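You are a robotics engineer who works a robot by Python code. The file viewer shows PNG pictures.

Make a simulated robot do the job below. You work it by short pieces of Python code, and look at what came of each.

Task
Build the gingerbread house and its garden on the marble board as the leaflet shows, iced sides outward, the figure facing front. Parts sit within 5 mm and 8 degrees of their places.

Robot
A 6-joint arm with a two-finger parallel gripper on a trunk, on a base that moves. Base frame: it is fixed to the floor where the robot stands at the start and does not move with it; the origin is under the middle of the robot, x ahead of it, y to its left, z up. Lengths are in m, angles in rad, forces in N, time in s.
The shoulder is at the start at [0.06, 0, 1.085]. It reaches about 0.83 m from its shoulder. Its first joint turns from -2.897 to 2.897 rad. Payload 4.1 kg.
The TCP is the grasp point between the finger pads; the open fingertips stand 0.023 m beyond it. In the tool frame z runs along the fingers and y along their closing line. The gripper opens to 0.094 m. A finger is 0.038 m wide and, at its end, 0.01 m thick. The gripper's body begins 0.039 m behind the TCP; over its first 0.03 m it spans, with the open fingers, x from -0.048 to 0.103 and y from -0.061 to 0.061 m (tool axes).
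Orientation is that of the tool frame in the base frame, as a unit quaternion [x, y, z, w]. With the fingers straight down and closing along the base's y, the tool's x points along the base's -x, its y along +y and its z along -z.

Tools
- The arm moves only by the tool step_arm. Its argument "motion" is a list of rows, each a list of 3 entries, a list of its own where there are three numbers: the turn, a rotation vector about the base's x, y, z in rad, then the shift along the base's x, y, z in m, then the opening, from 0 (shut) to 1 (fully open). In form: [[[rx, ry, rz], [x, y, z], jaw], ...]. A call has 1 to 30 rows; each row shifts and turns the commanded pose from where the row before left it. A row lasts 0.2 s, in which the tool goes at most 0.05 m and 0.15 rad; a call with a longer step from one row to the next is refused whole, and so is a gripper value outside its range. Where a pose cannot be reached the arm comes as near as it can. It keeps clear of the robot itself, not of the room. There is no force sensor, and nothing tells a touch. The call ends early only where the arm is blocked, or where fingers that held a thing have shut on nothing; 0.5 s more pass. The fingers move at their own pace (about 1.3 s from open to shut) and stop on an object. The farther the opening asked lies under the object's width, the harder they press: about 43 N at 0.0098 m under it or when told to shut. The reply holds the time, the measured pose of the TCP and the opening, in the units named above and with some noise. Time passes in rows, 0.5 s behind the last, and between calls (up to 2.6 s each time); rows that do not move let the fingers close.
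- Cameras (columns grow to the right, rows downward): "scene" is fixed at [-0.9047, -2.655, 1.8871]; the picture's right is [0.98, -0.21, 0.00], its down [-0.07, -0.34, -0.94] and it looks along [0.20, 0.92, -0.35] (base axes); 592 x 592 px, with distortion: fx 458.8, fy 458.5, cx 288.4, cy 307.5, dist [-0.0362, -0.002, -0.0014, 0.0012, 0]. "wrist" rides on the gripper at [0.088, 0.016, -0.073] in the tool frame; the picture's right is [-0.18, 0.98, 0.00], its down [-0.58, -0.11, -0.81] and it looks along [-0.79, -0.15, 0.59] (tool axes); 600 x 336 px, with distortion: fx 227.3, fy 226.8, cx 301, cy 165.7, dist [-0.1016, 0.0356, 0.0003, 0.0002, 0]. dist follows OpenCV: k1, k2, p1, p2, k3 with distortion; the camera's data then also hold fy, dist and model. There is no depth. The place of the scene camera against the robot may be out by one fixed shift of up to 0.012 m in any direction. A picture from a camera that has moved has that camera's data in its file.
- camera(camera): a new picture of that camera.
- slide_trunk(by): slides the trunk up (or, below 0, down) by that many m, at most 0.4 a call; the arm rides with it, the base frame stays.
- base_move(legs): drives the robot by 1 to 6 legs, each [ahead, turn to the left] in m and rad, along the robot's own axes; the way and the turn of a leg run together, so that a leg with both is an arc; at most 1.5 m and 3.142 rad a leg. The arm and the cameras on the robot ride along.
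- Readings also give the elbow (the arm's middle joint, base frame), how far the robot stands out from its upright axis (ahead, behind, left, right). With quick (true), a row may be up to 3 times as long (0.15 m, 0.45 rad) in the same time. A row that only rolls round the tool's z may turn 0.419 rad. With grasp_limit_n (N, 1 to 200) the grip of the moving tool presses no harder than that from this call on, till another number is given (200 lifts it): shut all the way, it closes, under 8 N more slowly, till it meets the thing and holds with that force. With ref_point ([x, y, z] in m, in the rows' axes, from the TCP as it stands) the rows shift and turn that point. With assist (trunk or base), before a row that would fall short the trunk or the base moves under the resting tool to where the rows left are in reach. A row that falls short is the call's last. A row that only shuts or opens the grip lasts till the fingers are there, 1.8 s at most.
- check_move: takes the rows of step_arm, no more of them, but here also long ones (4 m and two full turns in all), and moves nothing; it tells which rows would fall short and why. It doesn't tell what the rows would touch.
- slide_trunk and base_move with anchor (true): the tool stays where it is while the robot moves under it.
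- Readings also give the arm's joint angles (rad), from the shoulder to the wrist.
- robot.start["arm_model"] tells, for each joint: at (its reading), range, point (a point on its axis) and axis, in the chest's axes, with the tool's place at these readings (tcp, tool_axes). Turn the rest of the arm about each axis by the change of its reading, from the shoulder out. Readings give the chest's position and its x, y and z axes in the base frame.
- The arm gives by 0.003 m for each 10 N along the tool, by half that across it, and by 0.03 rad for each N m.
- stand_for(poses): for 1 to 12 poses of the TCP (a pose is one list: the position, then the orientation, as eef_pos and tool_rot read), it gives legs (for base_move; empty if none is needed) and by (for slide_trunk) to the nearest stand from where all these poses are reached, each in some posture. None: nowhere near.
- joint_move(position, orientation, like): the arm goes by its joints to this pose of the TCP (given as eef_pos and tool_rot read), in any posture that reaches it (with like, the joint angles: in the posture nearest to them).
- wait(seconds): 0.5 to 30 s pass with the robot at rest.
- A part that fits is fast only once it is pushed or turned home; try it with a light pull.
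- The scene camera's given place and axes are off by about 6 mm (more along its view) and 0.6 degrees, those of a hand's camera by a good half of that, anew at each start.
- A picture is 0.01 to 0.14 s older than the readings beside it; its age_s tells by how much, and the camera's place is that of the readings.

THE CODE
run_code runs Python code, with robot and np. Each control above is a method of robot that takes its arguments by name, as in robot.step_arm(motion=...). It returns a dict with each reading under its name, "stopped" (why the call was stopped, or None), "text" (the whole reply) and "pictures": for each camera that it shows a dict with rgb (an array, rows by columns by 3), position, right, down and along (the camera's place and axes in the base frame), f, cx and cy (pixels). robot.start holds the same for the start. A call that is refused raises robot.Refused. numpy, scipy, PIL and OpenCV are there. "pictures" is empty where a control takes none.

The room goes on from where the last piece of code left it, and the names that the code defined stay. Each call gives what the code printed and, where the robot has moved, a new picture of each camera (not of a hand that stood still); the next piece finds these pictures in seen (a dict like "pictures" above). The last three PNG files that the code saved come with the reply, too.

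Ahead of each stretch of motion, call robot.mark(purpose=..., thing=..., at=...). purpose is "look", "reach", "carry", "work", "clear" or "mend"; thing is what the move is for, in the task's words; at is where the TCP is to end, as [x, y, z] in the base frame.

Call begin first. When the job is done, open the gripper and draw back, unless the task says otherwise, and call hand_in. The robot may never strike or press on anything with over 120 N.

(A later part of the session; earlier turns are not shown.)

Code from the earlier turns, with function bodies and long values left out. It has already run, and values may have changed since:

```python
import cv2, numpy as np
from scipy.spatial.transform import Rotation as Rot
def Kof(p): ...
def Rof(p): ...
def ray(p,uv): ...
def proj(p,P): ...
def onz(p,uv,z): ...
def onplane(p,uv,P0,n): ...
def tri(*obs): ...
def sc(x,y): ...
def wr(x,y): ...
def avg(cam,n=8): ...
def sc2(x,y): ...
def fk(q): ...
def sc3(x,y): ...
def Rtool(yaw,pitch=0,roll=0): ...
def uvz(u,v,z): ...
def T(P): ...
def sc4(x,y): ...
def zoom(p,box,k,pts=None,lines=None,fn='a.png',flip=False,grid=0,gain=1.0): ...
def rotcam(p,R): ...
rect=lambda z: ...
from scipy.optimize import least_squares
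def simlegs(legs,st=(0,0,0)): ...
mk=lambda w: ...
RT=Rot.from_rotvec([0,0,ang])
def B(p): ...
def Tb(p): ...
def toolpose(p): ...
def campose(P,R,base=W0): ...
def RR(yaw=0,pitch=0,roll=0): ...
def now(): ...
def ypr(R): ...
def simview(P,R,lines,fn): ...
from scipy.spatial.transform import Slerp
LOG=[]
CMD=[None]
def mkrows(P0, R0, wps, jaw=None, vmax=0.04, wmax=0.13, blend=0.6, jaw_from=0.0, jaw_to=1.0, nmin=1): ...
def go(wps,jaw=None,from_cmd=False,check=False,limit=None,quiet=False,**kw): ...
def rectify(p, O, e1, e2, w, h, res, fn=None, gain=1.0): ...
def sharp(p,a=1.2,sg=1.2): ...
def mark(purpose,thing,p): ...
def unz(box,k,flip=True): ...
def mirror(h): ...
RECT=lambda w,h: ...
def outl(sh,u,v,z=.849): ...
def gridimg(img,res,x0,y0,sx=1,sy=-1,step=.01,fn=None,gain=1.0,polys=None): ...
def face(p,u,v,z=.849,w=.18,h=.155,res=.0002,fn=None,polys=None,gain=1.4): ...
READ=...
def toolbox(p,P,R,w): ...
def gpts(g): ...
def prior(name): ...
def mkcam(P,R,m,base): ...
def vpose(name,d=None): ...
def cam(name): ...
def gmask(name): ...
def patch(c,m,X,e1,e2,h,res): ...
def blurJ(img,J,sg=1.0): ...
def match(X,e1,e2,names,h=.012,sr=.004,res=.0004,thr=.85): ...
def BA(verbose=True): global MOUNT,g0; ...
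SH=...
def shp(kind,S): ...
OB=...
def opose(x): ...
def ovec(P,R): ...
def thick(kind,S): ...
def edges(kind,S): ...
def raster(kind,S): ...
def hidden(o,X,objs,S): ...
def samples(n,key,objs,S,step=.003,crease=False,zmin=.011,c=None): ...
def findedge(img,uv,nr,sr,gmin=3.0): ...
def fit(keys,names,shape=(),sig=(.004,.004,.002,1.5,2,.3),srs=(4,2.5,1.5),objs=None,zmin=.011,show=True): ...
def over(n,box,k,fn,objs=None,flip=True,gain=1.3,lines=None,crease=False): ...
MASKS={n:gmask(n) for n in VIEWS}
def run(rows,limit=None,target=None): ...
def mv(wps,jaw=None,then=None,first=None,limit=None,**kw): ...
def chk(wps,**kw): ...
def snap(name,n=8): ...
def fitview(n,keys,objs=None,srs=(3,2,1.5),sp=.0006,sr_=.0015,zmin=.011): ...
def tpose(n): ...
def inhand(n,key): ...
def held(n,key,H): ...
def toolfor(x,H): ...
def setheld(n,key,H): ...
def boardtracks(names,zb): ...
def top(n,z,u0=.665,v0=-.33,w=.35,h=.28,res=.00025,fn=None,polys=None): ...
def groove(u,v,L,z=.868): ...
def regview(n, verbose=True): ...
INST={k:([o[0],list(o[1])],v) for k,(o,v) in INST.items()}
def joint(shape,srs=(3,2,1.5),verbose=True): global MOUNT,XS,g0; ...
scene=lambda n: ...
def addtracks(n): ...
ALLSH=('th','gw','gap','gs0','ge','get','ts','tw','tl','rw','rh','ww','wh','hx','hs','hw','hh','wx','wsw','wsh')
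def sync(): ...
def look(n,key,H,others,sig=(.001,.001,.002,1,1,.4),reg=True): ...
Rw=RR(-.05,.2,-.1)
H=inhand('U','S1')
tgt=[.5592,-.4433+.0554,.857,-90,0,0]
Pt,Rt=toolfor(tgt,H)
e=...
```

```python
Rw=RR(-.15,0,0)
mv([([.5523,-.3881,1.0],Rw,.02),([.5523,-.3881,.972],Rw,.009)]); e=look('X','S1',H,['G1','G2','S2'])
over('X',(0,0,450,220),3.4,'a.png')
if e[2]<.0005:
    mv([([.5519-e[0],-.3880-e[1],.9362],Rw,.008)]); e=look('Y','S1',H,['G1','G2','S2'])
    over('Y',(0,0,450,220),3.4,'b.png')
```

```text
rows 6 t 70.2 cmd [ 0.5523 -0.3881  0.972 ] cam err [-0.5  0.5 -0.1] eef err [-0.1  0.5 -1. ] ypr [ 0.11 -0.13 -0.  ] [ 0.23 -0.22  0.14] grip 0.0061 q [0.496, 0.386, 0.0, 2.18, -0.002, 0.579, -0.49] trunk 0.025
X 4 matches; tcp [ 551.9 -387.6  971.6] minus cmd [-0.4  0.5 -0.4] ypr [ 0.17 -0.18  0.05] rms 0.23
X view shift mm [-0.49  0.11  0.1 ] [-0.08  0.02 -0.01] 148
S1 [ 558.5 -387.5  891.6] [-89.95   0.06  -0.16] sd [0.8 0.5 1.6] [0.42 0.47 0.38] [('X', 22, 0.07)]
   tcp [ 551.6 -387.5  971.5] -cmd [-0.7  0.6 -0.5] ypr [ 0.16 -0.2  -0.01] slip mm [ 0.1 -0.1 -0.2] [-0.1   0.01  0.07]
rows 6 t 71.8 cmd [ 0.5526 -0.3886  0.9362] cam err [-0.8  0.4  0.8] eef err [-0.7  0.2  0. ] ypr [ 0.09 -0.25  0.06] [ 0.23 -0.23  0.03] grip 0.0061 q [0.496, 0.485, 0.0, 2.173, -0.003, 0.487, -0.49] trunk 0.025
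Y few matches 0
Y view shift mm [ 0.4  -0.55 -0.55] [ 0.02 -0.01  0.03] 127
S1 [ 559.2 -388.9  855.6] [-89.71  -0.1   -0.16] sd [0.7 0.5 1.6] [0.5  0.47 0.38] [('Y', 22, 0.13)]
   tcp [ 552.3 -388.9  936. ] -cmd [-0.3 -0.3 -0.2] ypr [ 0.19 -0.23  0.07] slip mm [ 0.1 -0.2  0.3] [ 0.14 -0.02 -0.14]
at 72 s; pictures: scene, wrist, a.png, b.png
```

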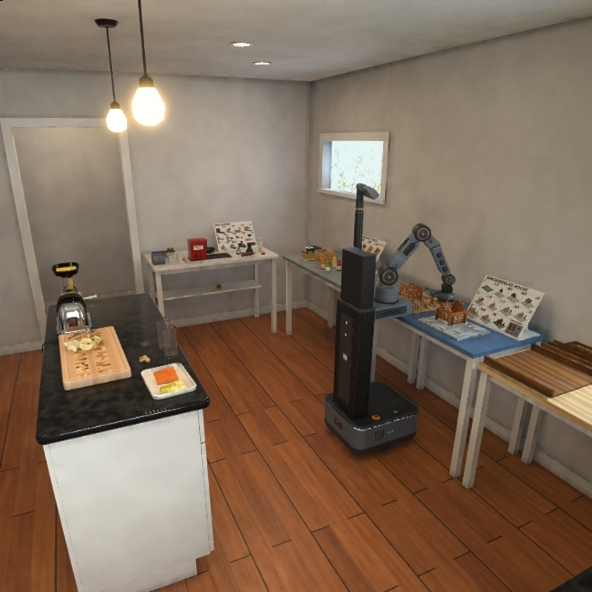

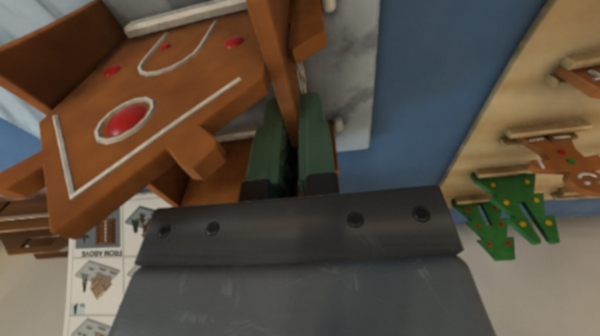

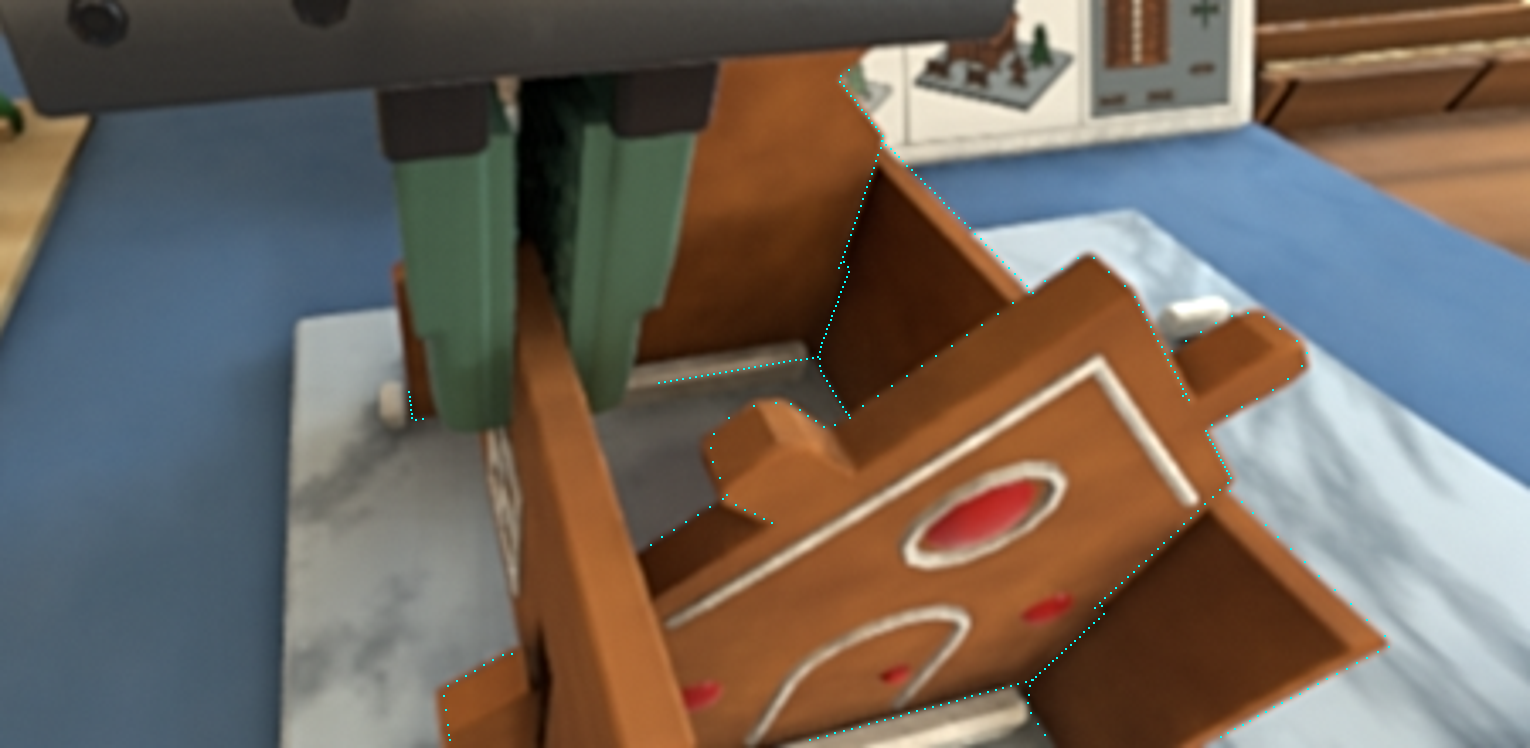

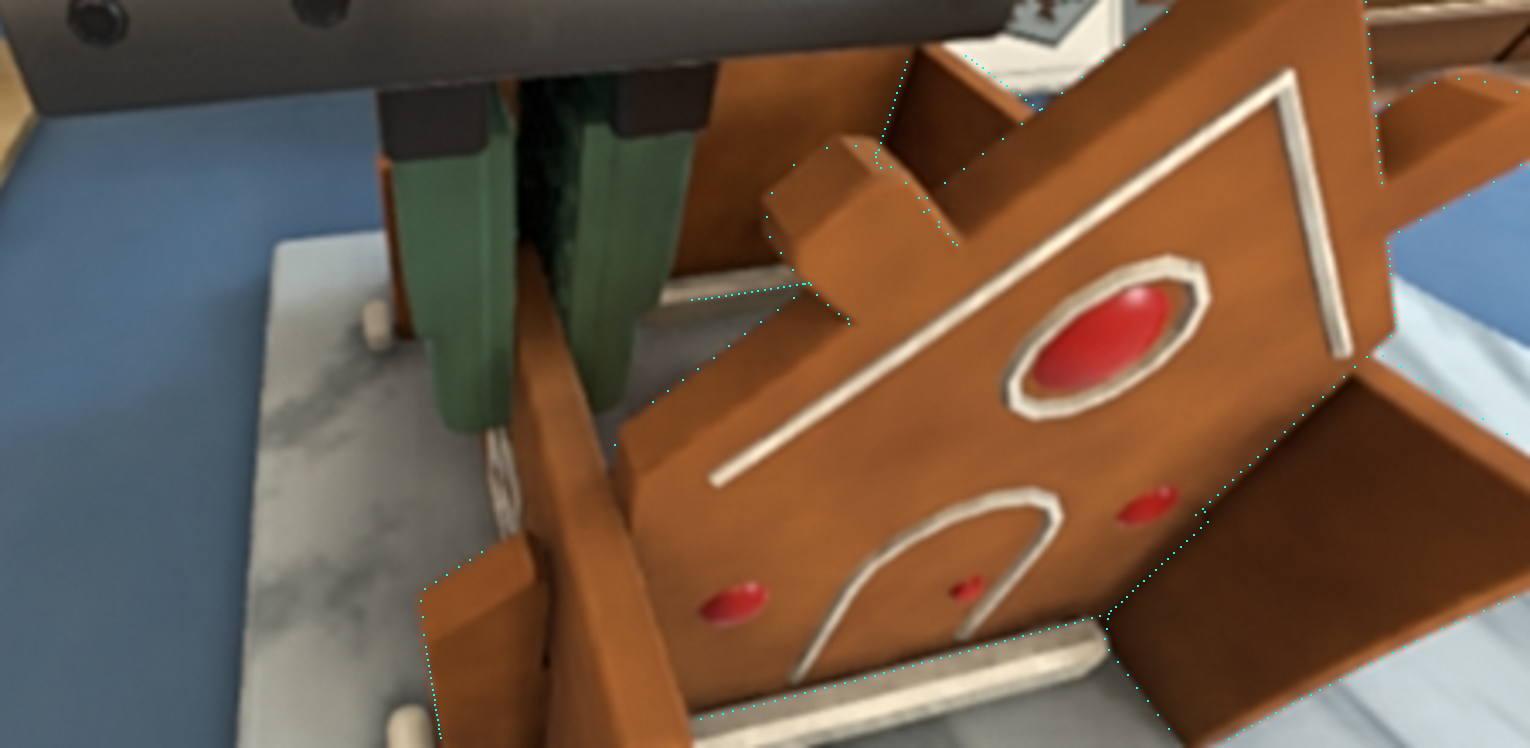

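```python
mark('clear','side wall',[.553,-.38,1.03])
mv([([.5526,-.3884,1.0],RR(0),.03),([.554,-.379,1.032],RR(-3))],first=.22,jaw=.42)
OB['S1'][1]=[.5593,-.3885,.857,-90,0,0]; snap('Z')
mark('reach','roof panel',[.6618,.0166,.9433])
mv([([.59,-.26,1.04],RR(-30)),([.657,-.03,1.012],RR(-88)),([.6618,.0166,.99],RR(-90))]); snap('a')
INST['S1b']=(['wall',list(OB['S1'][1])],['Z'])
INST['G1b'][1].extend(['V','X','Z']);INST['G2b'][1].extend(['V','X','Z']);INST['S2b'][1].extend(['V','X'])
for k in('R2r','R1r'): INST[k][1].extend(['U','a'])
setheld('U','S1',H); addtracks('V'); addtracks('Z')
SH['tq']=.002; SH['sl']=0.0
_shp=shp
def shp(kind,S):
    if kind!='gable': return _shp(kind,S)
    al=np.pi/4+S['sl']*10; c_,s_=np.cos(al),np.sin(al)
    t=lambda a,n_:(c_*a+s_*n_,S['gap']+c_*n_-s_*a)
    return [mirror([(S['gw'],0),(S['gw'],S['ge']),(S['gs1']+.001,S['get']),(S['gs1'],.058),(S['gs1'],S['gsb']),(S['gs0'],S['gsb']),(S['gs0'],S['gap']-S['gs0']*s_/c_),
        t(S['ts']+S['tw']/2,0),t(S['ts']+S['tw']/2,S['tl']),t(S['ts']+S['tq'],S['tl']+S['tp']),t(S['ts']-S['tq'],S['tl']+S['tp']),t(S['ts']-S['tw']/2,S['tl']),t(S['ts']-S['tw']/2,0),(1e-5,S['gap'])])]
SH['get']=.067; SH['tq']=.003; SH['tl']=.0115; SH['tp']=.003
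ALLSH=ALLSH+('gs1','gsb','tq','tp','sl')
joint(ALLSH,verbose=False); sync()
print(Tb(vpose('a')[0]-CMD[0][0])*1e3,ypr(vpose('a')[1]))
over('Z',(80,0,420,200),4.5,'a.png'); over('a',(0,0,600,200),2.6,'b.png')
```

```text
rows 6 t 73.9 cmd [ 0.554 -0.379  1.032] cam err [-0.3 -0.3 -0.3] eef err [-1.  -0.1 -1. ] ypr [-2.9   0.01 -0.23] [-3.    0.1  -0.12] grip 0.0389 q [0.471, 0.229, 0.0, 2.166, -0.003, 0.745, -0.41] trunk 0.025
rows 14 t 77.1 cmd [0.6618 0.0166 0.99  ] cam err [-0.3 -0.4 -1.7] eef err [-0.7  1.3 -1. ] ypr [-90.13   0.05   0.01] [-90.06   0.11   0.23] grip 0.0389 q [-0.49, 0.641, 0.0, 1.663, -0.002, 0.836, 2.07] trunk 0.025
mount mm [-0.2748  1.6534 -0.3154] +- [0.1596 0.1164 0.5148] deg [ 0.2093 -0.0417 -0.1183] +- [0.0227 0.0345 0.0379] zboard,zrack [0.8569 0.8493]
{'th': (6.4, 0.1), 'gw': (74.5, 0.2), 'gap': (135.3, 0.4), 'gs0': (51.2, 0.2), 'ge': (55.0, 0.5), 'get': (66.8, 0.6), 'ts': (40.7, 0.1), 'tw': (11.4, 0.2), 'tl': (11.8, 0.5), 'rw': (74.9, 0.1), 'rh': (99.1, 0.5), 'ww': (75.0, 0.2), 'wh': (75.0, 0.5), 'hx': (50.1, 0.1), 'hs': (40.8, 0.1), 'hw': (4.8, 0.1), 'hh': (7.0, 0.1), 'wx': (50.1, 0.2), 'wsw': (4.3, 0.1), 'wsh': (39.6, 0.6), 'gs1': (59.8, 0.2), 'gsb': (38.3, 1.2), 'tq': (3.5, 0.4), 'tp': (2.3, 0.5), 'sl': (0.4, 0.2)}
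G2r [810.2  16.9 849.1] [-0.08 -0.1  -0.01]
G1r [736.1  16.4 849.4] [-0.2  -0.05 -0.03]
R2r [661.9  16.5 849.2] [-0.09 -0.05 -0.02]
R1r [587.6  16.9 849.3] [-0.16  0.05  0.04]
S2r [513.4  17.2 849.3] [-0.06  0.05 -0.05]
S1r [439.3  16.6 849.3] [-0.16  0.03 -0.06]
G2b [ 609.1 -443.3  856.9] [180.05  -0.12  -0.03]
G1b [ 509.6 -443.5  856.9] [ 0.04 -0.14 -0.03]
S2b [ 560.3 -499.   856.9] [89.6  -0.18  0.01]
S1b [ 559.  -388.7  856.9] [-90.14  -0.01   0.  ]
[-0.0884  0.8436 -1.1779] [-90.1069   0.066    0.1206]
at 77 s; pictures: scene, wrist, a.png, b.png
```

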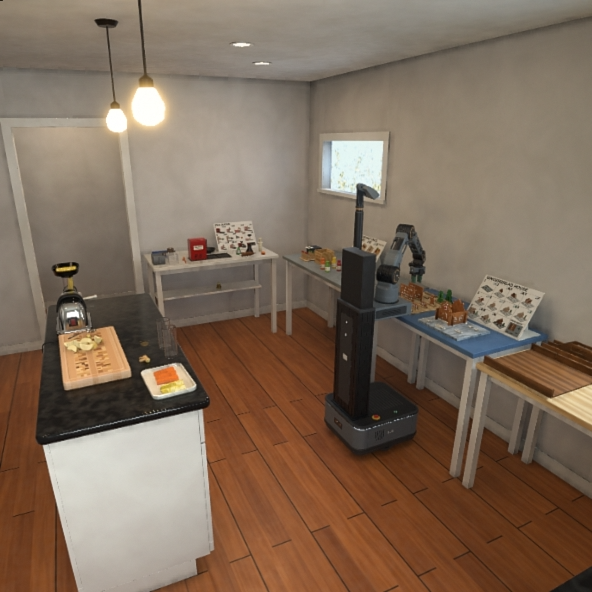

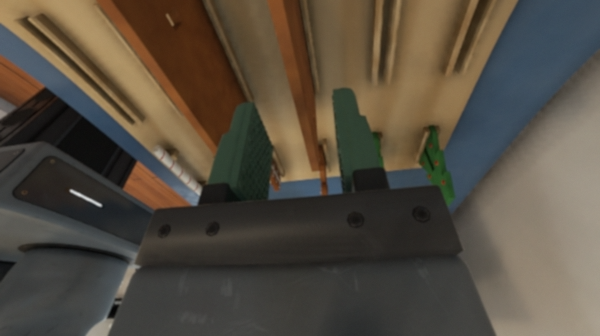

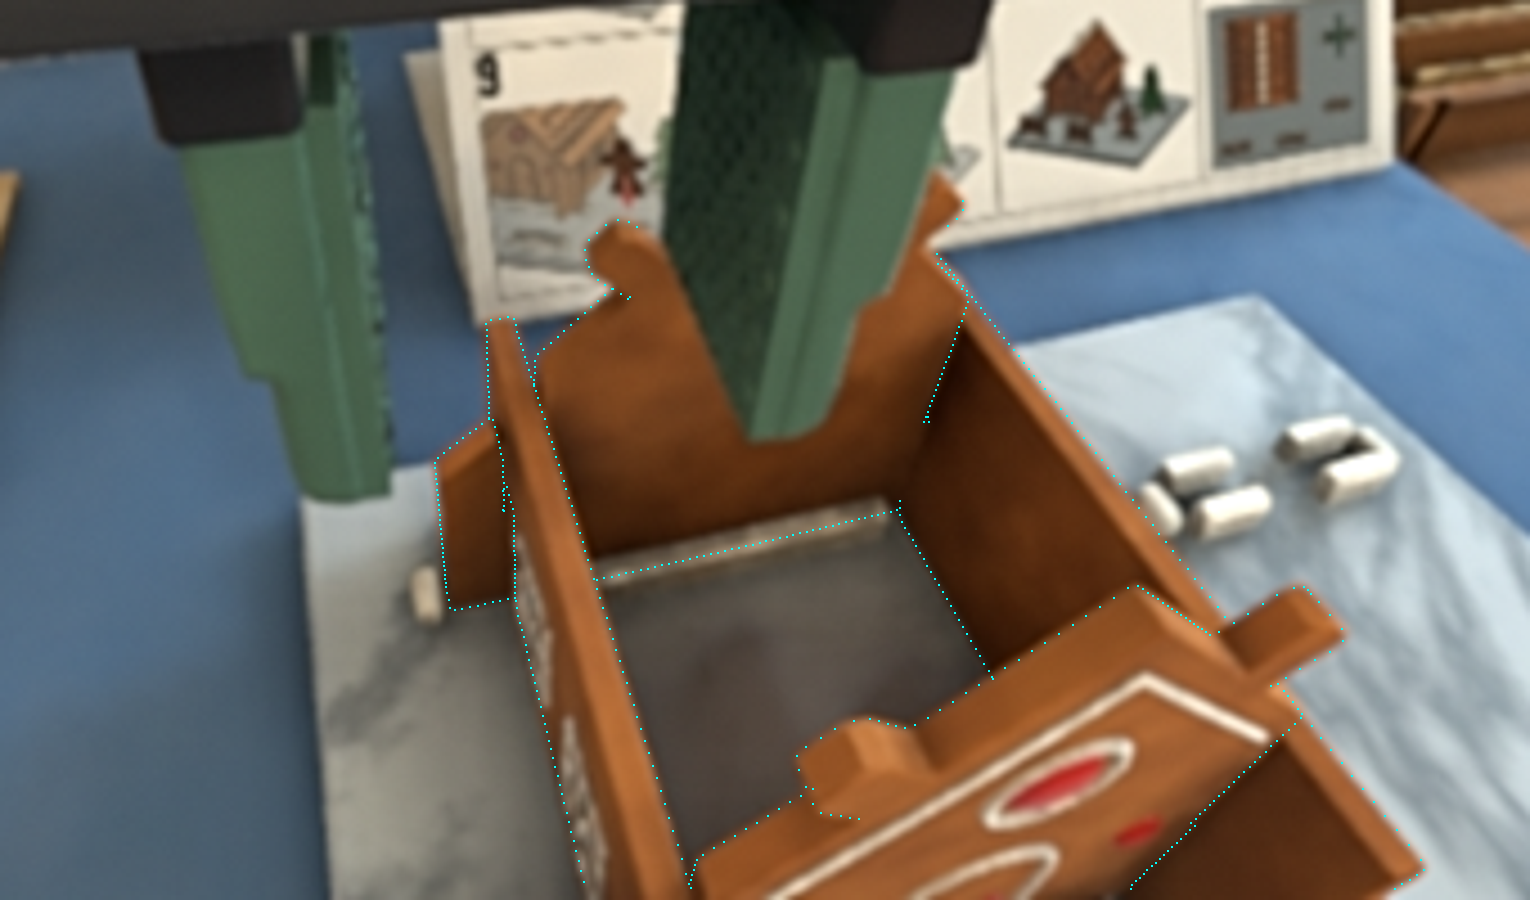

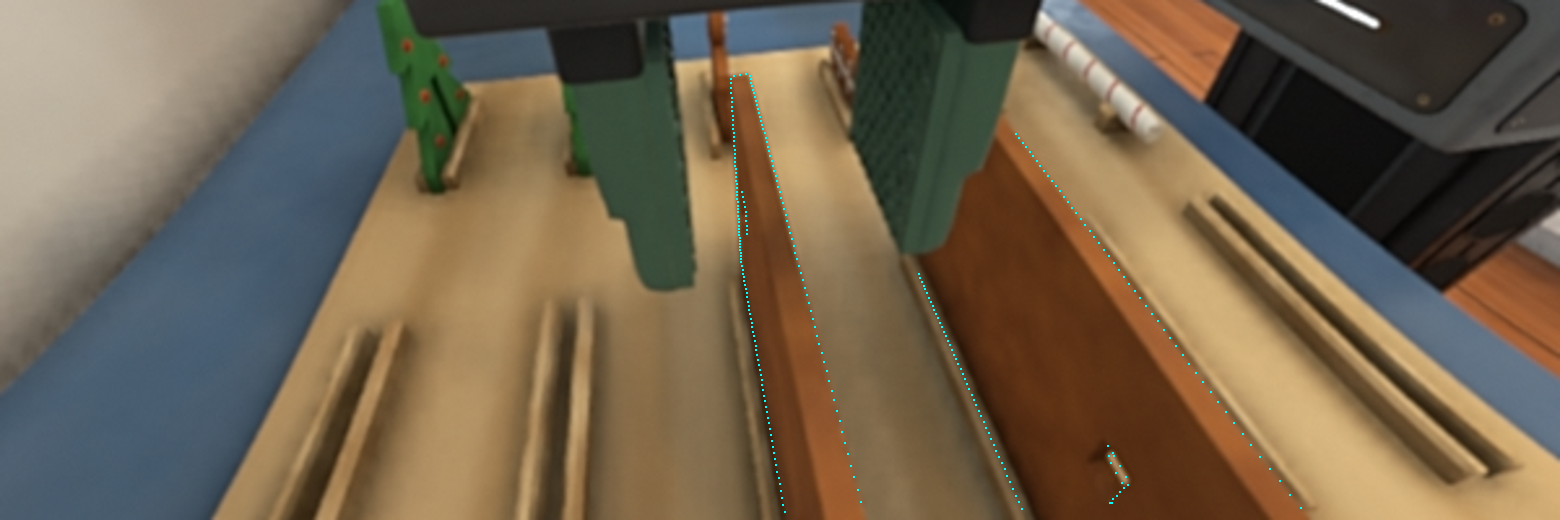

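```python
APEX=np.array([.5593,-.4434,.8569+SH['gap']]); al=np.pi/4+SH['sl']*10
def slope(side): return np.array([0,side*np.cos(al),-np.sin(al)]),np.array([0,side*np.sin(al),np.cos(al)])
def roofpose(side,n=0,ds=0,du=0):
    sh,nh=slope(side); R=Rot.from_matrix(np.array([-nh,np.cross(-sh,-nh),-sh]).T)
    return ovec(APEX+[du,0,0]+sh*(SH['ts']+SH['rh']-SH['hs']+ds)+nh*(SH['th']/2+n),R)
def holes(key,side):
    P,R=opose(OB[key][1]); sh,nh=slope(side); out=[]
    for y in(-1,1):
        X=P+R.apply([SH['th']/2,y*SH['hx'],SH['rh']-SH['hs']]); g='G1' if X[0]<.56 else 'G2'; Pg,Rg=opose(OB[g][1]); sg=side*(1 if g=='G1' else -1)
        Tp=Pg+Rg.apply([0,sg*np.cos(al)*SH['ts'],SH['gap']-np.sin(al)*SH['ts']]); d=X-Tp; out.append([d[0],d@sh,d@nh]); print('  hole-peg at',g,'du,ds,n mm',np.round(np.array(out[-1])*1e3,1))
    print('  turn off deg',np.round(np.degrees((R*opose(roofpose(side))[1].inv()).as_rotvec()),2)); return np.mean(out,0)
mv([([.662,.0158,.9443],RR(-90.0))],jaw=.22,then=0,vmax=.02); snap('b')
fitview('b',['R1']); fit(['R2'],['b'],sig=(.001,.0003,.0003,1,1,.1),srs=(2,1.2))
H=inhand('b','R2'); print(H[0],H[1].as_euler('ZYX',degrees=True),tpose('b')[0])
Pt,Rt=toolfor(roofpose(-1),H); print(Pt,ypr(Rt))
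path=[([.662,.0158,.975],RR(-90),.025),([.66,.005,1.04],RR(-90)),([.635,-.12,1.085],RR(-72,0,-5)),([.575,-.34,1.105],RR(-12,0,-36)),([Pt[0],-.465,1.09],Rt),(*toolfor(roofpose(-1,.055),H),.03),(*toolfor(roofpose(-1,.024),H),.015)]
chk(path+[(Pt,Rt)])
if .005<LOG[-1][0]['grip_width']<.008:
    mark('carry','roof panel',Pt); mv(path)
    e=look('c','R2',H,['G1','G2','S1','S2'],sig=(.0005,.0005,.0005,.7,1,.3)); holes('R2',-1)
    over('c',(200,0,600,220),3.8,'a.png')
```

```text
rows 5 t 79.3 cmd [0.662  0.0158 0.9443] cam err [-0.2  1.  -1.7] eef err [-1.1  1.  -0.8] ypr [-90.11   0.05   0.04] [-89.9    0.18   0.14] grip 0.0066 q [-0.489, 0.733, 0.0, 1.663, -0.002, 0.745, 2.068] trunk 0.025
b view shift mm [ 0.31 -0.49 -0.02] [ 0.01 -0.01  0.01] 62
R2 [662.   16.5 849.2] [-0.06 -0.15 -0.02] sd [0.5 0.3 0.3] [0.43 0.3  0.1 ] [('b', 15, 0.22)]
[0.0004 0.0002 0.0938] [  90.0737    0.0449 -179.9225] [0.6616 0.0163 0.9431]
[ 0.5596 -0.4494  0.9909] [  0.1068   0.003  -44.8438]
25 every row is in reach
rows 24 t 84.5 cmd [ 0.5596 -0.4664  1.0078] cam err [ 1.  -0.3 -1.2] eef err [-0.  -0.3 -1.6] ypr [ -0.27  -0.11 -44.71] [ -0.1    0.03 -44.68] grip 0.006 q [0.37, 0.405, 0.0, 2.224, -1.37, 0.738, 0.813] trunk 0.025
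c few matches 0
c view shift mm [ 0.27  0.1  -0.28] [-0.04 -0.    0.01] 194
R2 [ 559.6 -532.5  939.3] [89.8  44.73  0.06] sd [0.5 0.4 0.5] [0.4  0.26 0.27] [('c', 16, 0.14)]
   tcp [ 560.3 -466.6 1006.1] -cmd [ 0.7 -0.2 -1.7] ypr [ -0.18  -0.04 -44.73] slip mm [ 0.  0. -0.] [ 0.04 -0.03 -0.04]
  hole-peg at G2 du,ds,n mm [ 0.5  1.5 22.9]
  hole-peg at G1 du,ds,n mm [ 0.3  1.1 22.6]
  turn off deg [ 0.07  0.05 -0.24]
at 85 s; pictures: scene, wrist, a.png
```

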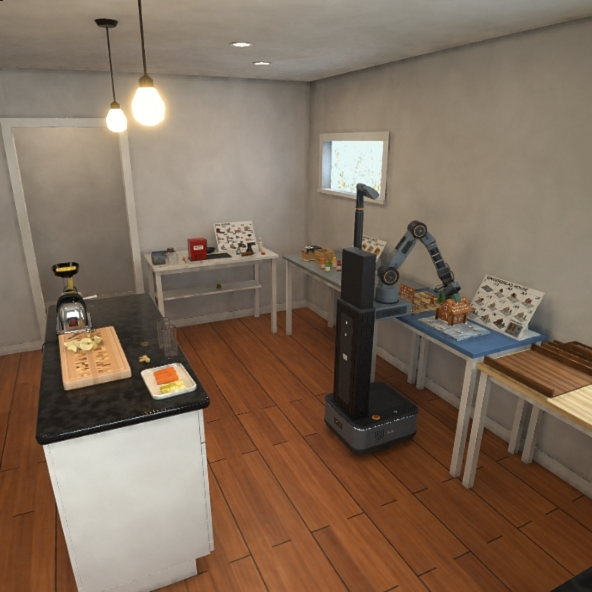

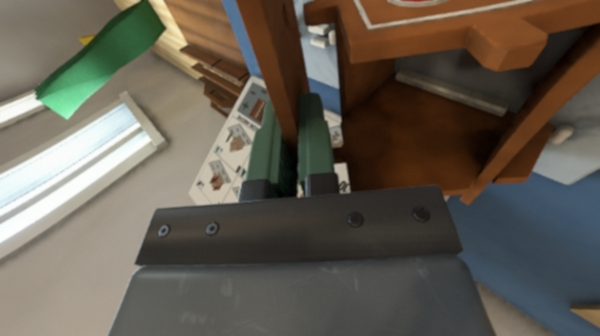

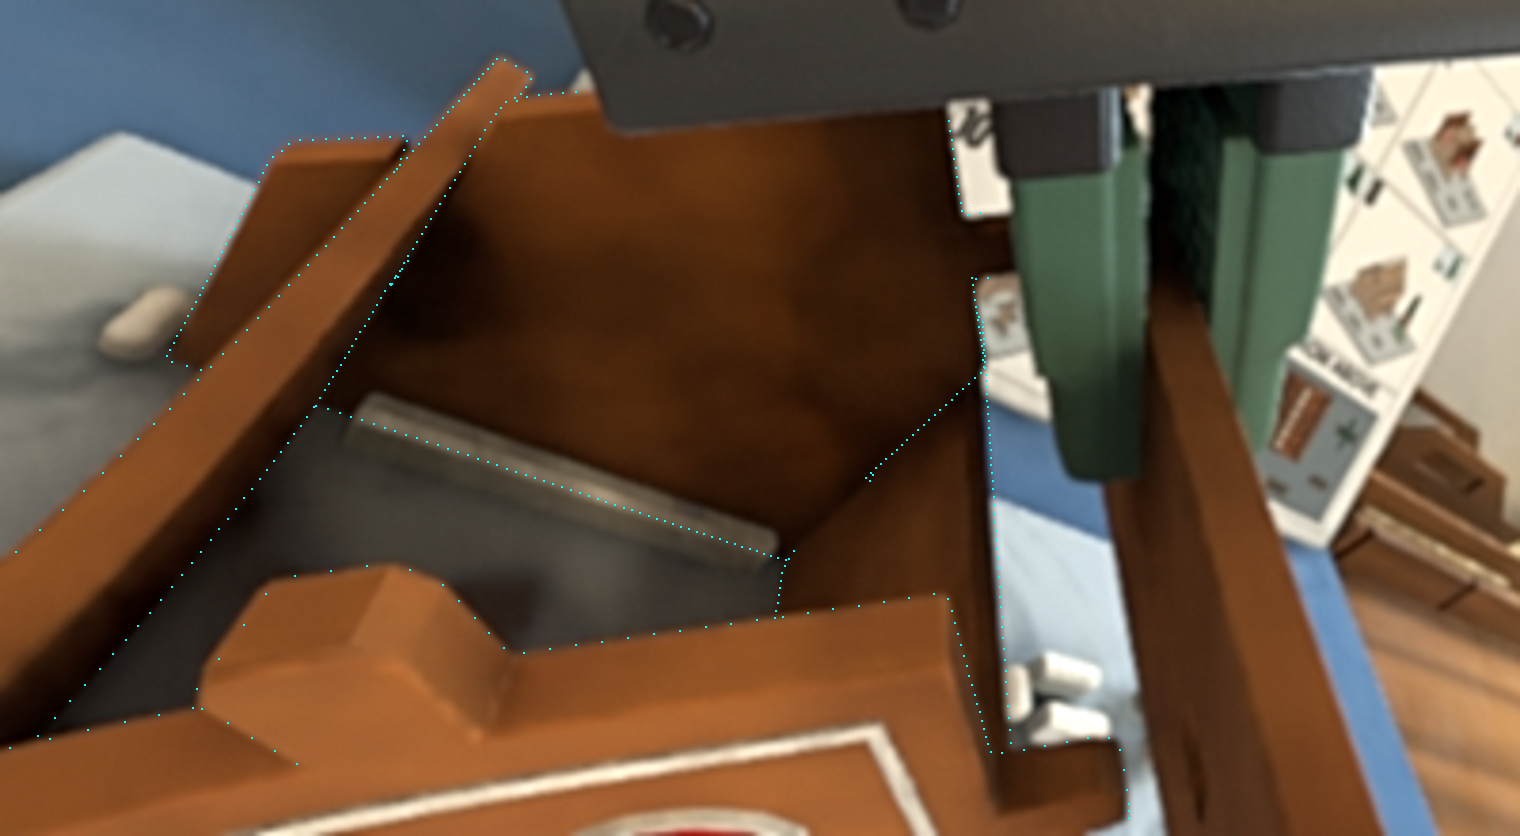

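```python
def roofmove(side,cur,goal):
    sh,nh=slope(side); d=np.array(goal)-cur; return Tb(CMD[0][0])+[d[0],0,0]+sh*d[1]+nh*d[2]
cur=holes('R2',-1); Rr=Rot.from_rotvec([0,0,np.radians(.15)])*CMD[0][1]
mv([(roofmove(-1,cur,[0,0,.017]),Rr,.007),(roofmove(-1,cur,[0,0,.009]),Rr,.005)])
e=look('d','R2',H,['G1','G2','S1','S2'],sig=(.0005,.0005,.0005,.7,1,.3),reg=False); cur=holes('R2',-1)
over('d',(200,0,600,220),3.8,'a.png')
```

```text
hole-peg at G2 du,ds,n mm [ 0.5  1.5 22.9]
  hole-peg at G1 du,ds,n mm [ 0.3  1.1 22.6]
  turn off deg [ 0.07  0.05 -0.24]
rows 4 t 85.6 cmd [ 0.5591 -0.4557  0.999 ] cam err [0.7 0.5 0.3] eef err [ 0.3  0.6 -1.4] ypr [  0.36   0.09 -44.68] [  0.39  -0.29 -44.68] grip 0.006 q [0.342, 0.417, 0.0, 2.241, -1.388, 0.74, 0.862] trunk 0.025
d view shift mm [ 0.53 -0.93 -0.38] [-0.07 -0.04 -0.11] 128
R2 [ 559.9 -522.   931.2] [90.22 44.74  0.06] sd [0.5 0.4 0.5] [0.4  0.27 0.27] [('d', 17, 0.13)]
   tcp [ 560.1 -456.1  998. ] -cmd [ 1.  -0.4 -1. ] ypr [  0.26  -0.06 -44.75] slip mm [0.1 0.  0. ] [ 0.03 -0.04 -0.  ]
  hole-peg at G2 du,ds,n mm [ 0.5 -0.4  9.6]
  hole-peg at G1 du,ds,n mm [ 0.3 -0.2  9.8]
  turn off deg [0.06 0.04 0.18]
at 86 s; pictures: scene, wrist, a.png
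```

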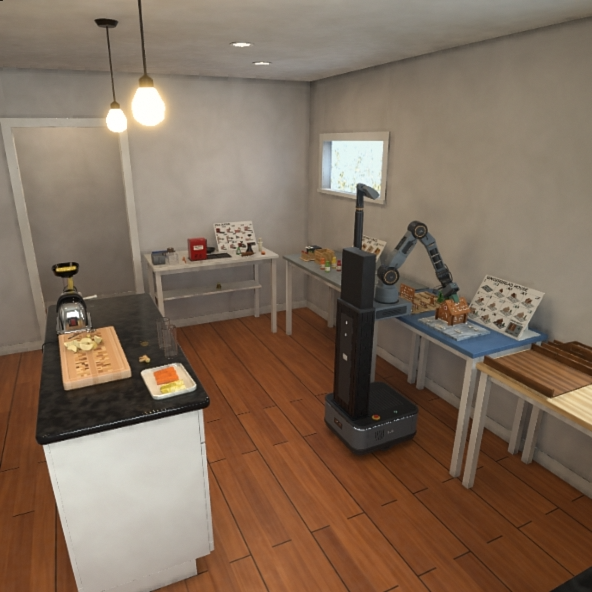

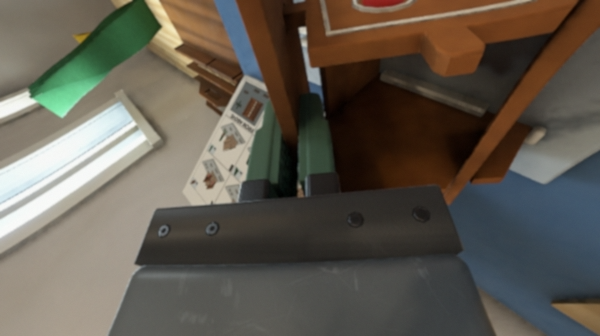

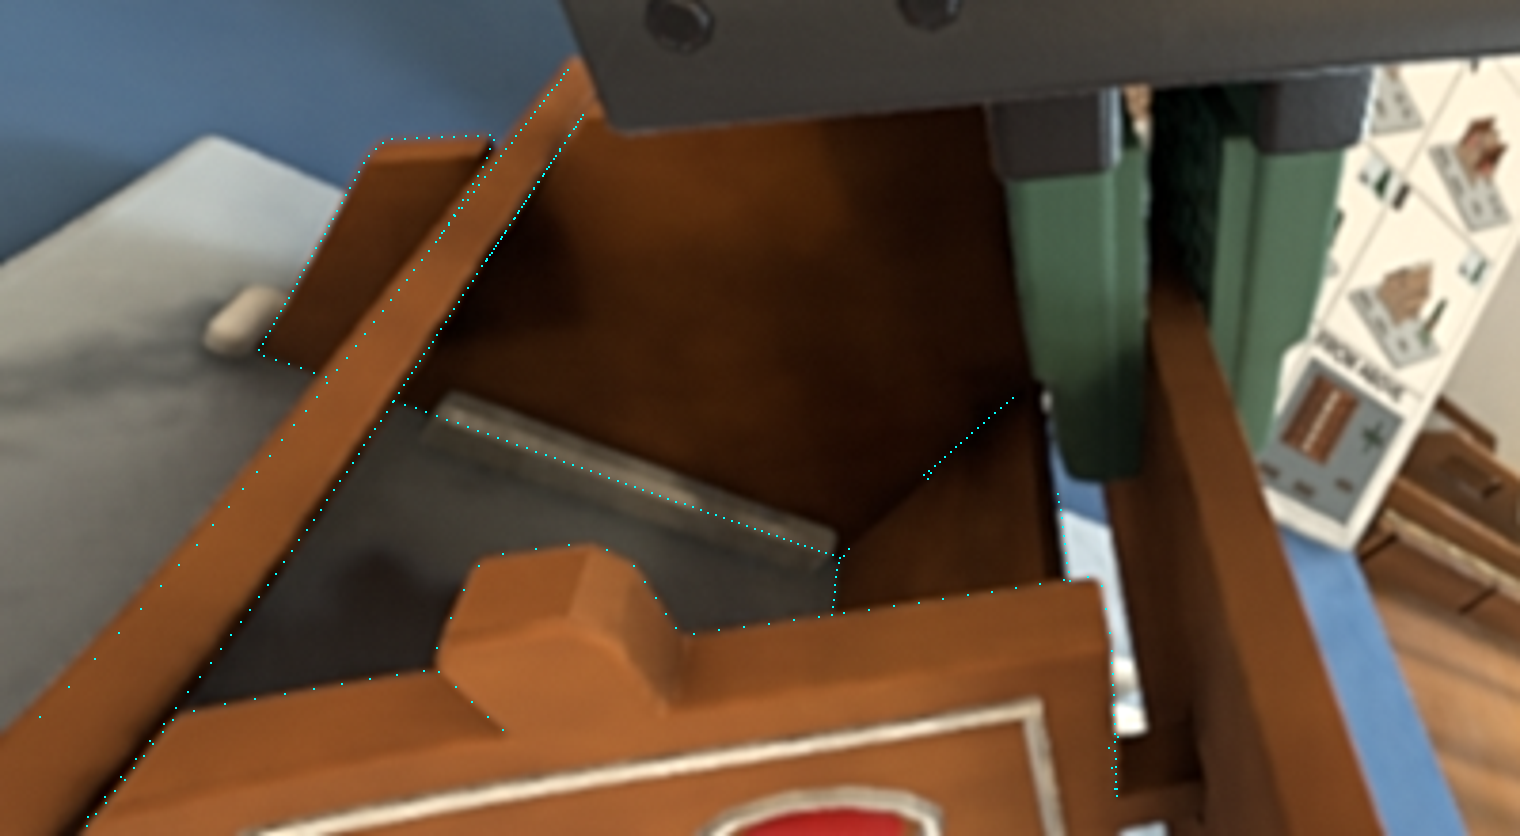

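```python
import copy
for n in 'cd':
    tmp=copy.deepcopy(OB); print(n,Tb(cam(n)['position'])); fit(['G1','G2','S1'],[n],objs=tmp,sig=(.001,.001,.0003,1,2,.1),srs=(6,4,2,1.5))
over('d',(380,0,600,220),5,'a.png',objs=tmp,crease=True,gain=1.6)
```

```text
c [ 0.4731 -0.4019  1.0459]
G1 [ 510.  -443.7  857.1] [ 0.27 -0.35 -0.03] sd [0.5 0.2 0.2] [0.17 0.26 0.1 ] [('c', 37, 0.12)]
G2 [ 609.1 -443.8  856.9] [179.92  -0.01  -0.01] sd [0.6 0.1 0.2] [0.29 0.56 0.09] [('c', 67, 0.26)]
S1 [ 559.2 -389.2  856.9] [-90.22  -0.57   0.  ] sd [0.6 0.3 0.3] [0.11 0.24 0.1 ] [('c', 47, 0.19)]
d [ 0.4724 -0.3921  1.0378]
G1 [ 509.6 -443.5  857. ] [ 0.09 -0.16 -0.03] sd [0.6 0.1 0.1] [0.23 0.26 0.08] [('d', 51, 0.14)]
G2 [ 609.3 -443.6  856.9] [180.29  -0.15  -0.02] sd [0.8 0.1 0.3] [0.5  0.99 0.1 ] [('d', 37, 0.3)]
S1 [ 559.  -388.2  856.9] [-90.17  -0.31   0.  ] sd [1.  0.2 0.3] [0.09 0.2  0.1 ] [('d', 63, 0.2)]
at 86 s; pictures: a.png
```

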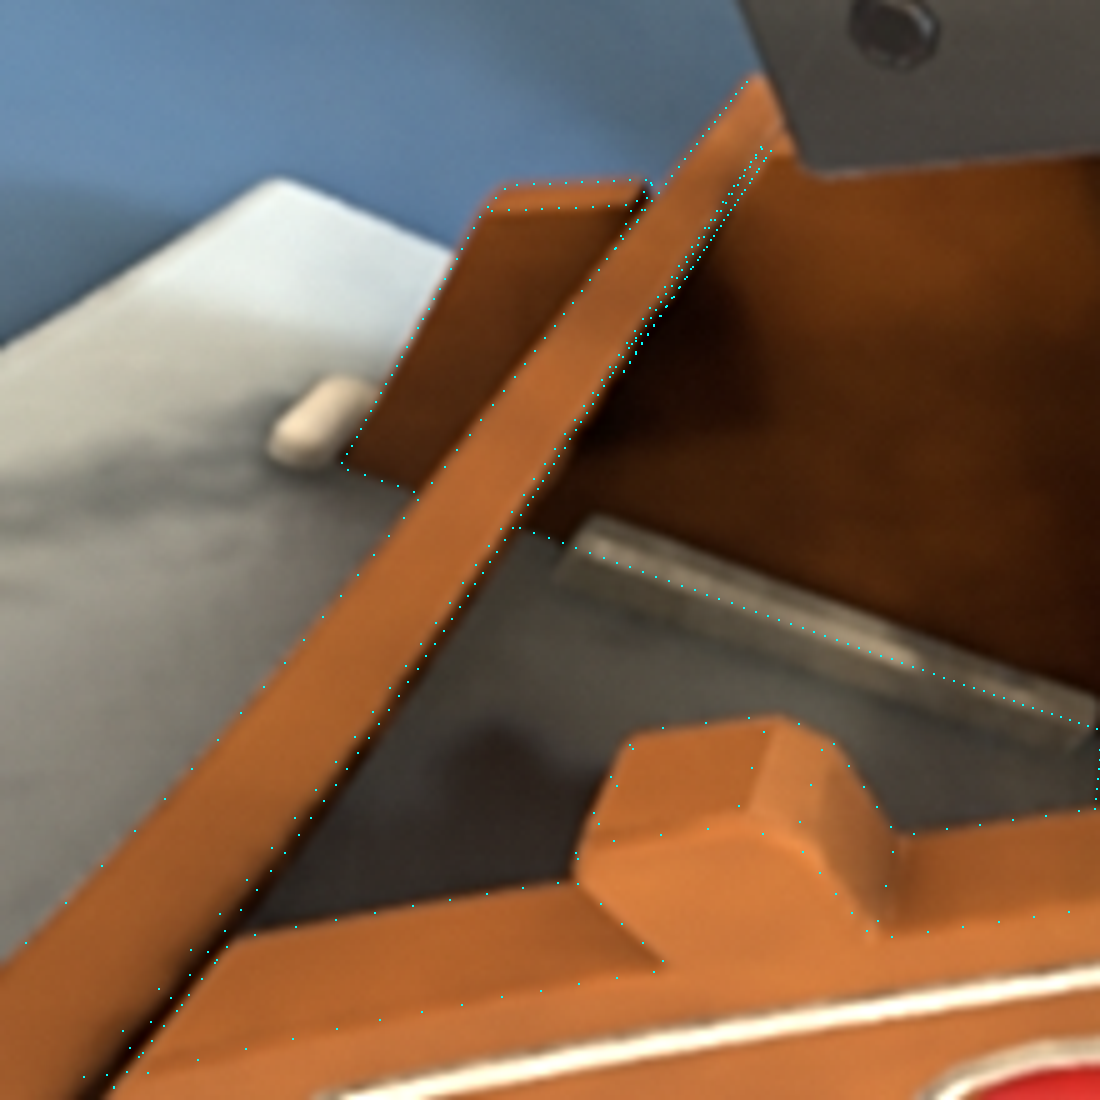

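```python
mv([(roofmove(-1,cur,[0.0001,.0006,-.0003]),CMD[0][1],.005)])
e=look('e','R2',H,['G1','G2','S1','S2'],sig=(.0005,.0005,.0005,.7,1,.3),reg=False); cur=holes('R2',-1)
over('e',(200,0,600,220),3.8,'a.png')
```

```text
rows 4 t 86.7 cmd [ 0.5588 -0.4493  0.9913] cam err [ 0.9 -0.8  0.6] eef err [-0.2 -0.2 -1.1] ypr [  0.26   0.11 -44.9 ] [  0.22  -0.11 -44.81] grip 0.006 q [0.325, 0.436, 0.0, 2.248, -1.405, 0.745, 0.904] trunk 0.025
e view shift mm [ 0.36 -0.58 -0.11] [-0.03  0.   -0.04] 82
R2 [ 559.3 -516.4  924.2] [90.16 44.92  0.02] sd [0.5 0.5 0.5] [0.39 0.27 0.27] [('e', 15, 0.12)]
   tcp [ 559.4 -450.3  990.8] -cmd [ 0.6 -1.  -0.5] ypr [  0.19  -0.   -44.88] slip mm [-0. -0.  0.] [ 0.08 -0.03 -0.05]
  hole-peg at G2 du,ds,n mm [-0.1  0.6  0.5]
  hole-peg at G1 du,ds,n mm [-0.3  0.7  0.7]
  turn off deg [-0.12  0.02  0.15]
at 87 s; pictures: scene, wrist, a.png
```

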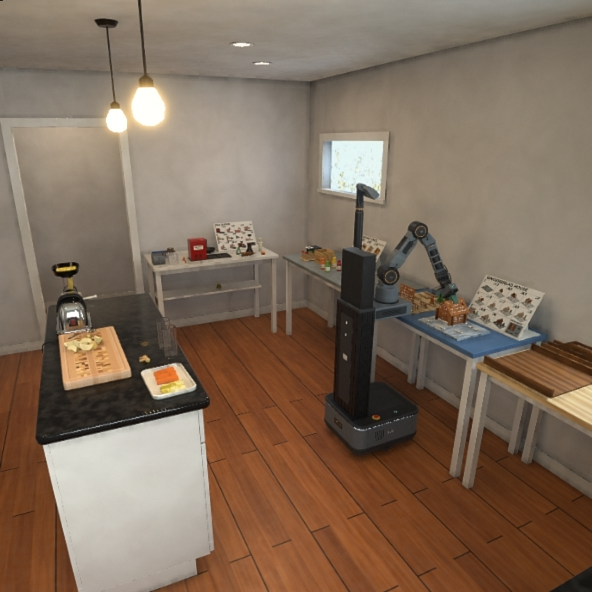

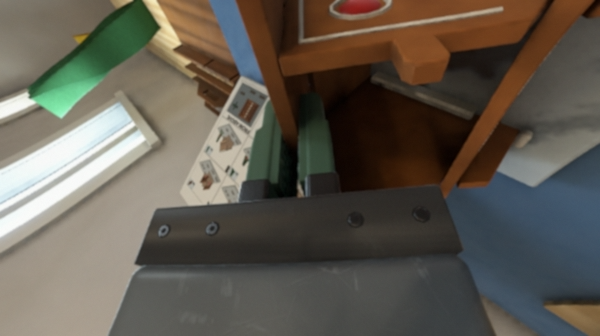

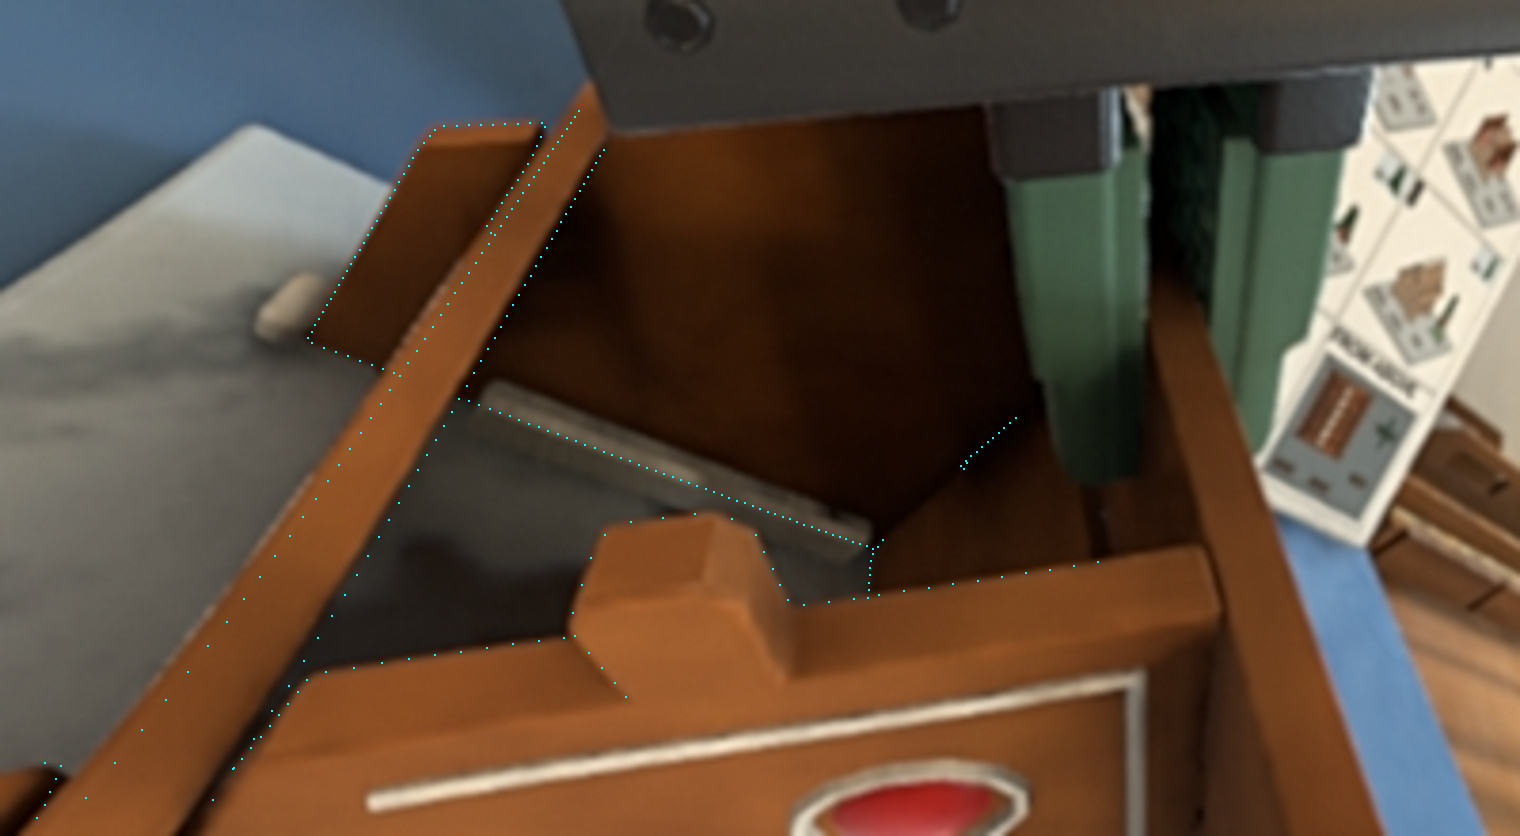

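```python
Rg=RR(-90.1,-35); Rgt=RT.inv()*Rg
corner=np.array([.5876,OB['R1'][1][1]-SH['rw']+.018,.8493+SH['rh']-.045])
Pg=corner-Rgt.apply([.019,0,.0228]); print(Pg)
Po,Ro=opose(OB['R1'][1]); Hp=(Rgt.inv().apply(Po-Pg),Rgt.inv()*Ro)
Pt2,Rt2=toolfor(roofpose(1),Hp); print(Pt2,ypr(Rt2))
def boxpts(x0,x1,y0,y1,z0,z1,st=.003):
    g=np.stack(np.meshgrid(*[np.linspace(a,b,max(2,int((b-a)/st)+1)) for a,b in((x0,x1),(y0,y1),(z0,z1))],indexing='ij'),-1); m=np.ones(g.shape[:3],bool); m[1:-1,1:-1,1:-1]=False; return g[m]
def gripper(w):
    h=w/2+.0005
    return {'finger+':np.r_[boxpts(-.019,.019,h,h+.0105,.008,.023,.002),boxpts(-.019,.019,h,h+.0155,-.039,.008,.002)],'finger-':np.r_[boxpts(-.019,.019,-h-.0105,-h,.008,.023,.002),boxpts(-.019,.019,-h-.0155,-h,-.039,.008,.002)],
        'body':boxpts(-.048,.028,-.05,.05,-.11,-.039),'camera':boxpts(.068,.105,-.012,.045,-.095,-.05)}
def clearance(P,R,w,keys):
    Rr_=RT.inv()*R; out={}
    for nm,pts in gripper(w).items():
        X=np.array(P)+Rr_.apply(pts); best=(9,None)
        for k in keys:
            kind,x=OB[k]; Po,Ro=opose(x); q=Ro.inv().apply(X-Po); m=np.zeros((800,800),np.uint8); cv2.fillPoly(m,[np.round((shp(kind,SH)[0]+[.2,.13])/.0005).astype(np.int32)],1)
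            D=cv2.distanceTransform(1-m,cv2.DIST_L2,5)*.0005; ij=np.clip(np.round((q[:,1:]+[.2,.13])/.0005),0,799).astype(int)
            d=np.hypot(D[ij[:,1],ij[:,0]],np.maximum(abs(q[:,0])-thick(kind,SH)/2,0)).min(); best=min(best,(round(float(d),4),k))
        out[nm]=best
    return out
house=['G1','G2','S1','S2','R2']
for n_ in(.024,.01,0): print(n_,clearance(*toolfor(roofpose(1,n_),Hp),.0064,house))
print('open',clearance(Pt2,Rt2,.02,house))
sh,nh=slope(-1); C0=Tb(CMD[0][0]); R0=CMD[0][1]
out1=[(C0-sh*.04,R0,.02),(C0-sh*.055+[0,0,.012],R0)]
to1=[([.572,-.33,1.075],RR(-22,-4,-24)),([.585,-.17,1.02],RR(-75,-24,-2)),(Pg-Rgt.apply([0,0,.05]),Rg)]
carry=[(Pg+[0,0,.03],Rg,.02),(Pg+[0,-.008,.095],Rg),([.535,-.20,1.045],Slerp([0,1],Rot.concatenate([Rg,Rt2]))(.45)),(*toolfor(roofpose(1,.08),Hp),),(*toolfor(roofpose(1,.05),Hp),.025),(*toolfor(roofpose(1,.024),Hp),.015)]
chk(out1+to1+[(Pg,Rg)]+carry+[(Pt2,Rt2)])
def ik(P,R,q):
    Ch=Rot.from_rotvec([0,0,.2231]); c0=np.array([.2125,-.1757,1.1352]); pl=Ch.inv().apply(P-c0); Rl=(Ch.inv()*R).as_matrix()
    def f(q):
        p,M,_=fk(q); return np.r_[p-pl,Rot.from_matrix(M@Rl.T).as_rotvec()*.2,q[2]]
    return least_squares(f,q).x
def joints(wps,every=3):
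    P,R=CMD[0]; q=np.array(LOG[-1][0]['joint angles']); Q=[q]
    for r in mkrows(P,R,wps):
        P=P+r[1]; R=Rot.from_rotvec(r[0])*R; q=ik(P,R,q); Q.append(q)
    Q=np.array(Q); print(np.round(Q[::every],2)); print('max step',np.round(abs(np.diff(Q,axis=0)).max(0),2),'min',np.round(Q.min(0),2),'max',np.round(Q.max(0),2))
joints(out1+to1+[(Pg,Rg)]+carry+[(Pt2,Rt2)])
```

```text
[ 0.5876 -0.0687  0.9111]
[ 0.4738 -0.4151  0.968 ] [153.8311 -24.0476 -50.4299]
0.024 {'finger+': (0.0036, 'G1'), 'finger-': (0.017, 'G1'), 'body': (0.0103, 'R2'), 'camera': (0.0357, 'G1')}
0.01 {'finger+': (0.0036, 'G1'), 'finger-': (0.0045, 'G1'), 'body': (0.0103, 'R2'), 'camera': (0.0295, 'G1')}
0 {'finger+': (0.0036, 'G1'), 'finger-': (0.0036, 'G1'), 'body': (0.0103, 'R2'), 'camera': (0.0289, 'G1')}
open {'finger+': (0.0036, 'G1'), 'finger-': (0.0036, 'G1'), 'body': (0.0103, 'R2'), 'camera': (0.0289, 'G1')}
21 every row is in reach
[[ 0.32  0.44  0.    2.25 -1.4   0.74  0.9 ]
 [ 0.22  0.29 -0.    2.28 -1.2   0.82  0.76]
 [ 0.15  0.23  0.    2.13 -0.66  0.98  0.53]
 [ 0.12  0.26  0.    2.03 -0.29  1.1   0.58]
 [ 0.1   0.31  0.    2.02  0.01  1.09  0.75]
 [ 0.08  0.33 -0.    2.07  0.33  0.99  0.87]
 [ 0.    0.44 -0.    2.17  0.82  0.77  0.81]
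 [-0.12  0.6  -0.    2.18  1.2   0.66  0.62]
 [-0.06  0.35  0.    2.23  1.    0.78  0.9 ]
 [ 0.17  0.24 -0.    2.38  1.09  0.89  0.98]
 [ 0.44  0.17 -0.    2.47  1.11  1.    1.12]
 [ 0.73  0.2  -0.    2.51  1.11  1.06  1.23]
 [ 0.98  0.26  0.    2.49  1.09  1.09  1.41]
 [ 1.1   0.43  0.    2.37  1.07  1.08  1.41]]
max step [0.1  0.11 0.   0.05 0.23 0.09 0.13] min [-0.12  0.17 -0.    2.02 -1.4   0.66  0.5 ] max [1.13 0.61 0.   2.51 1.2  1.11 1.45]
at 87 s; pictures: scene, wrist
```

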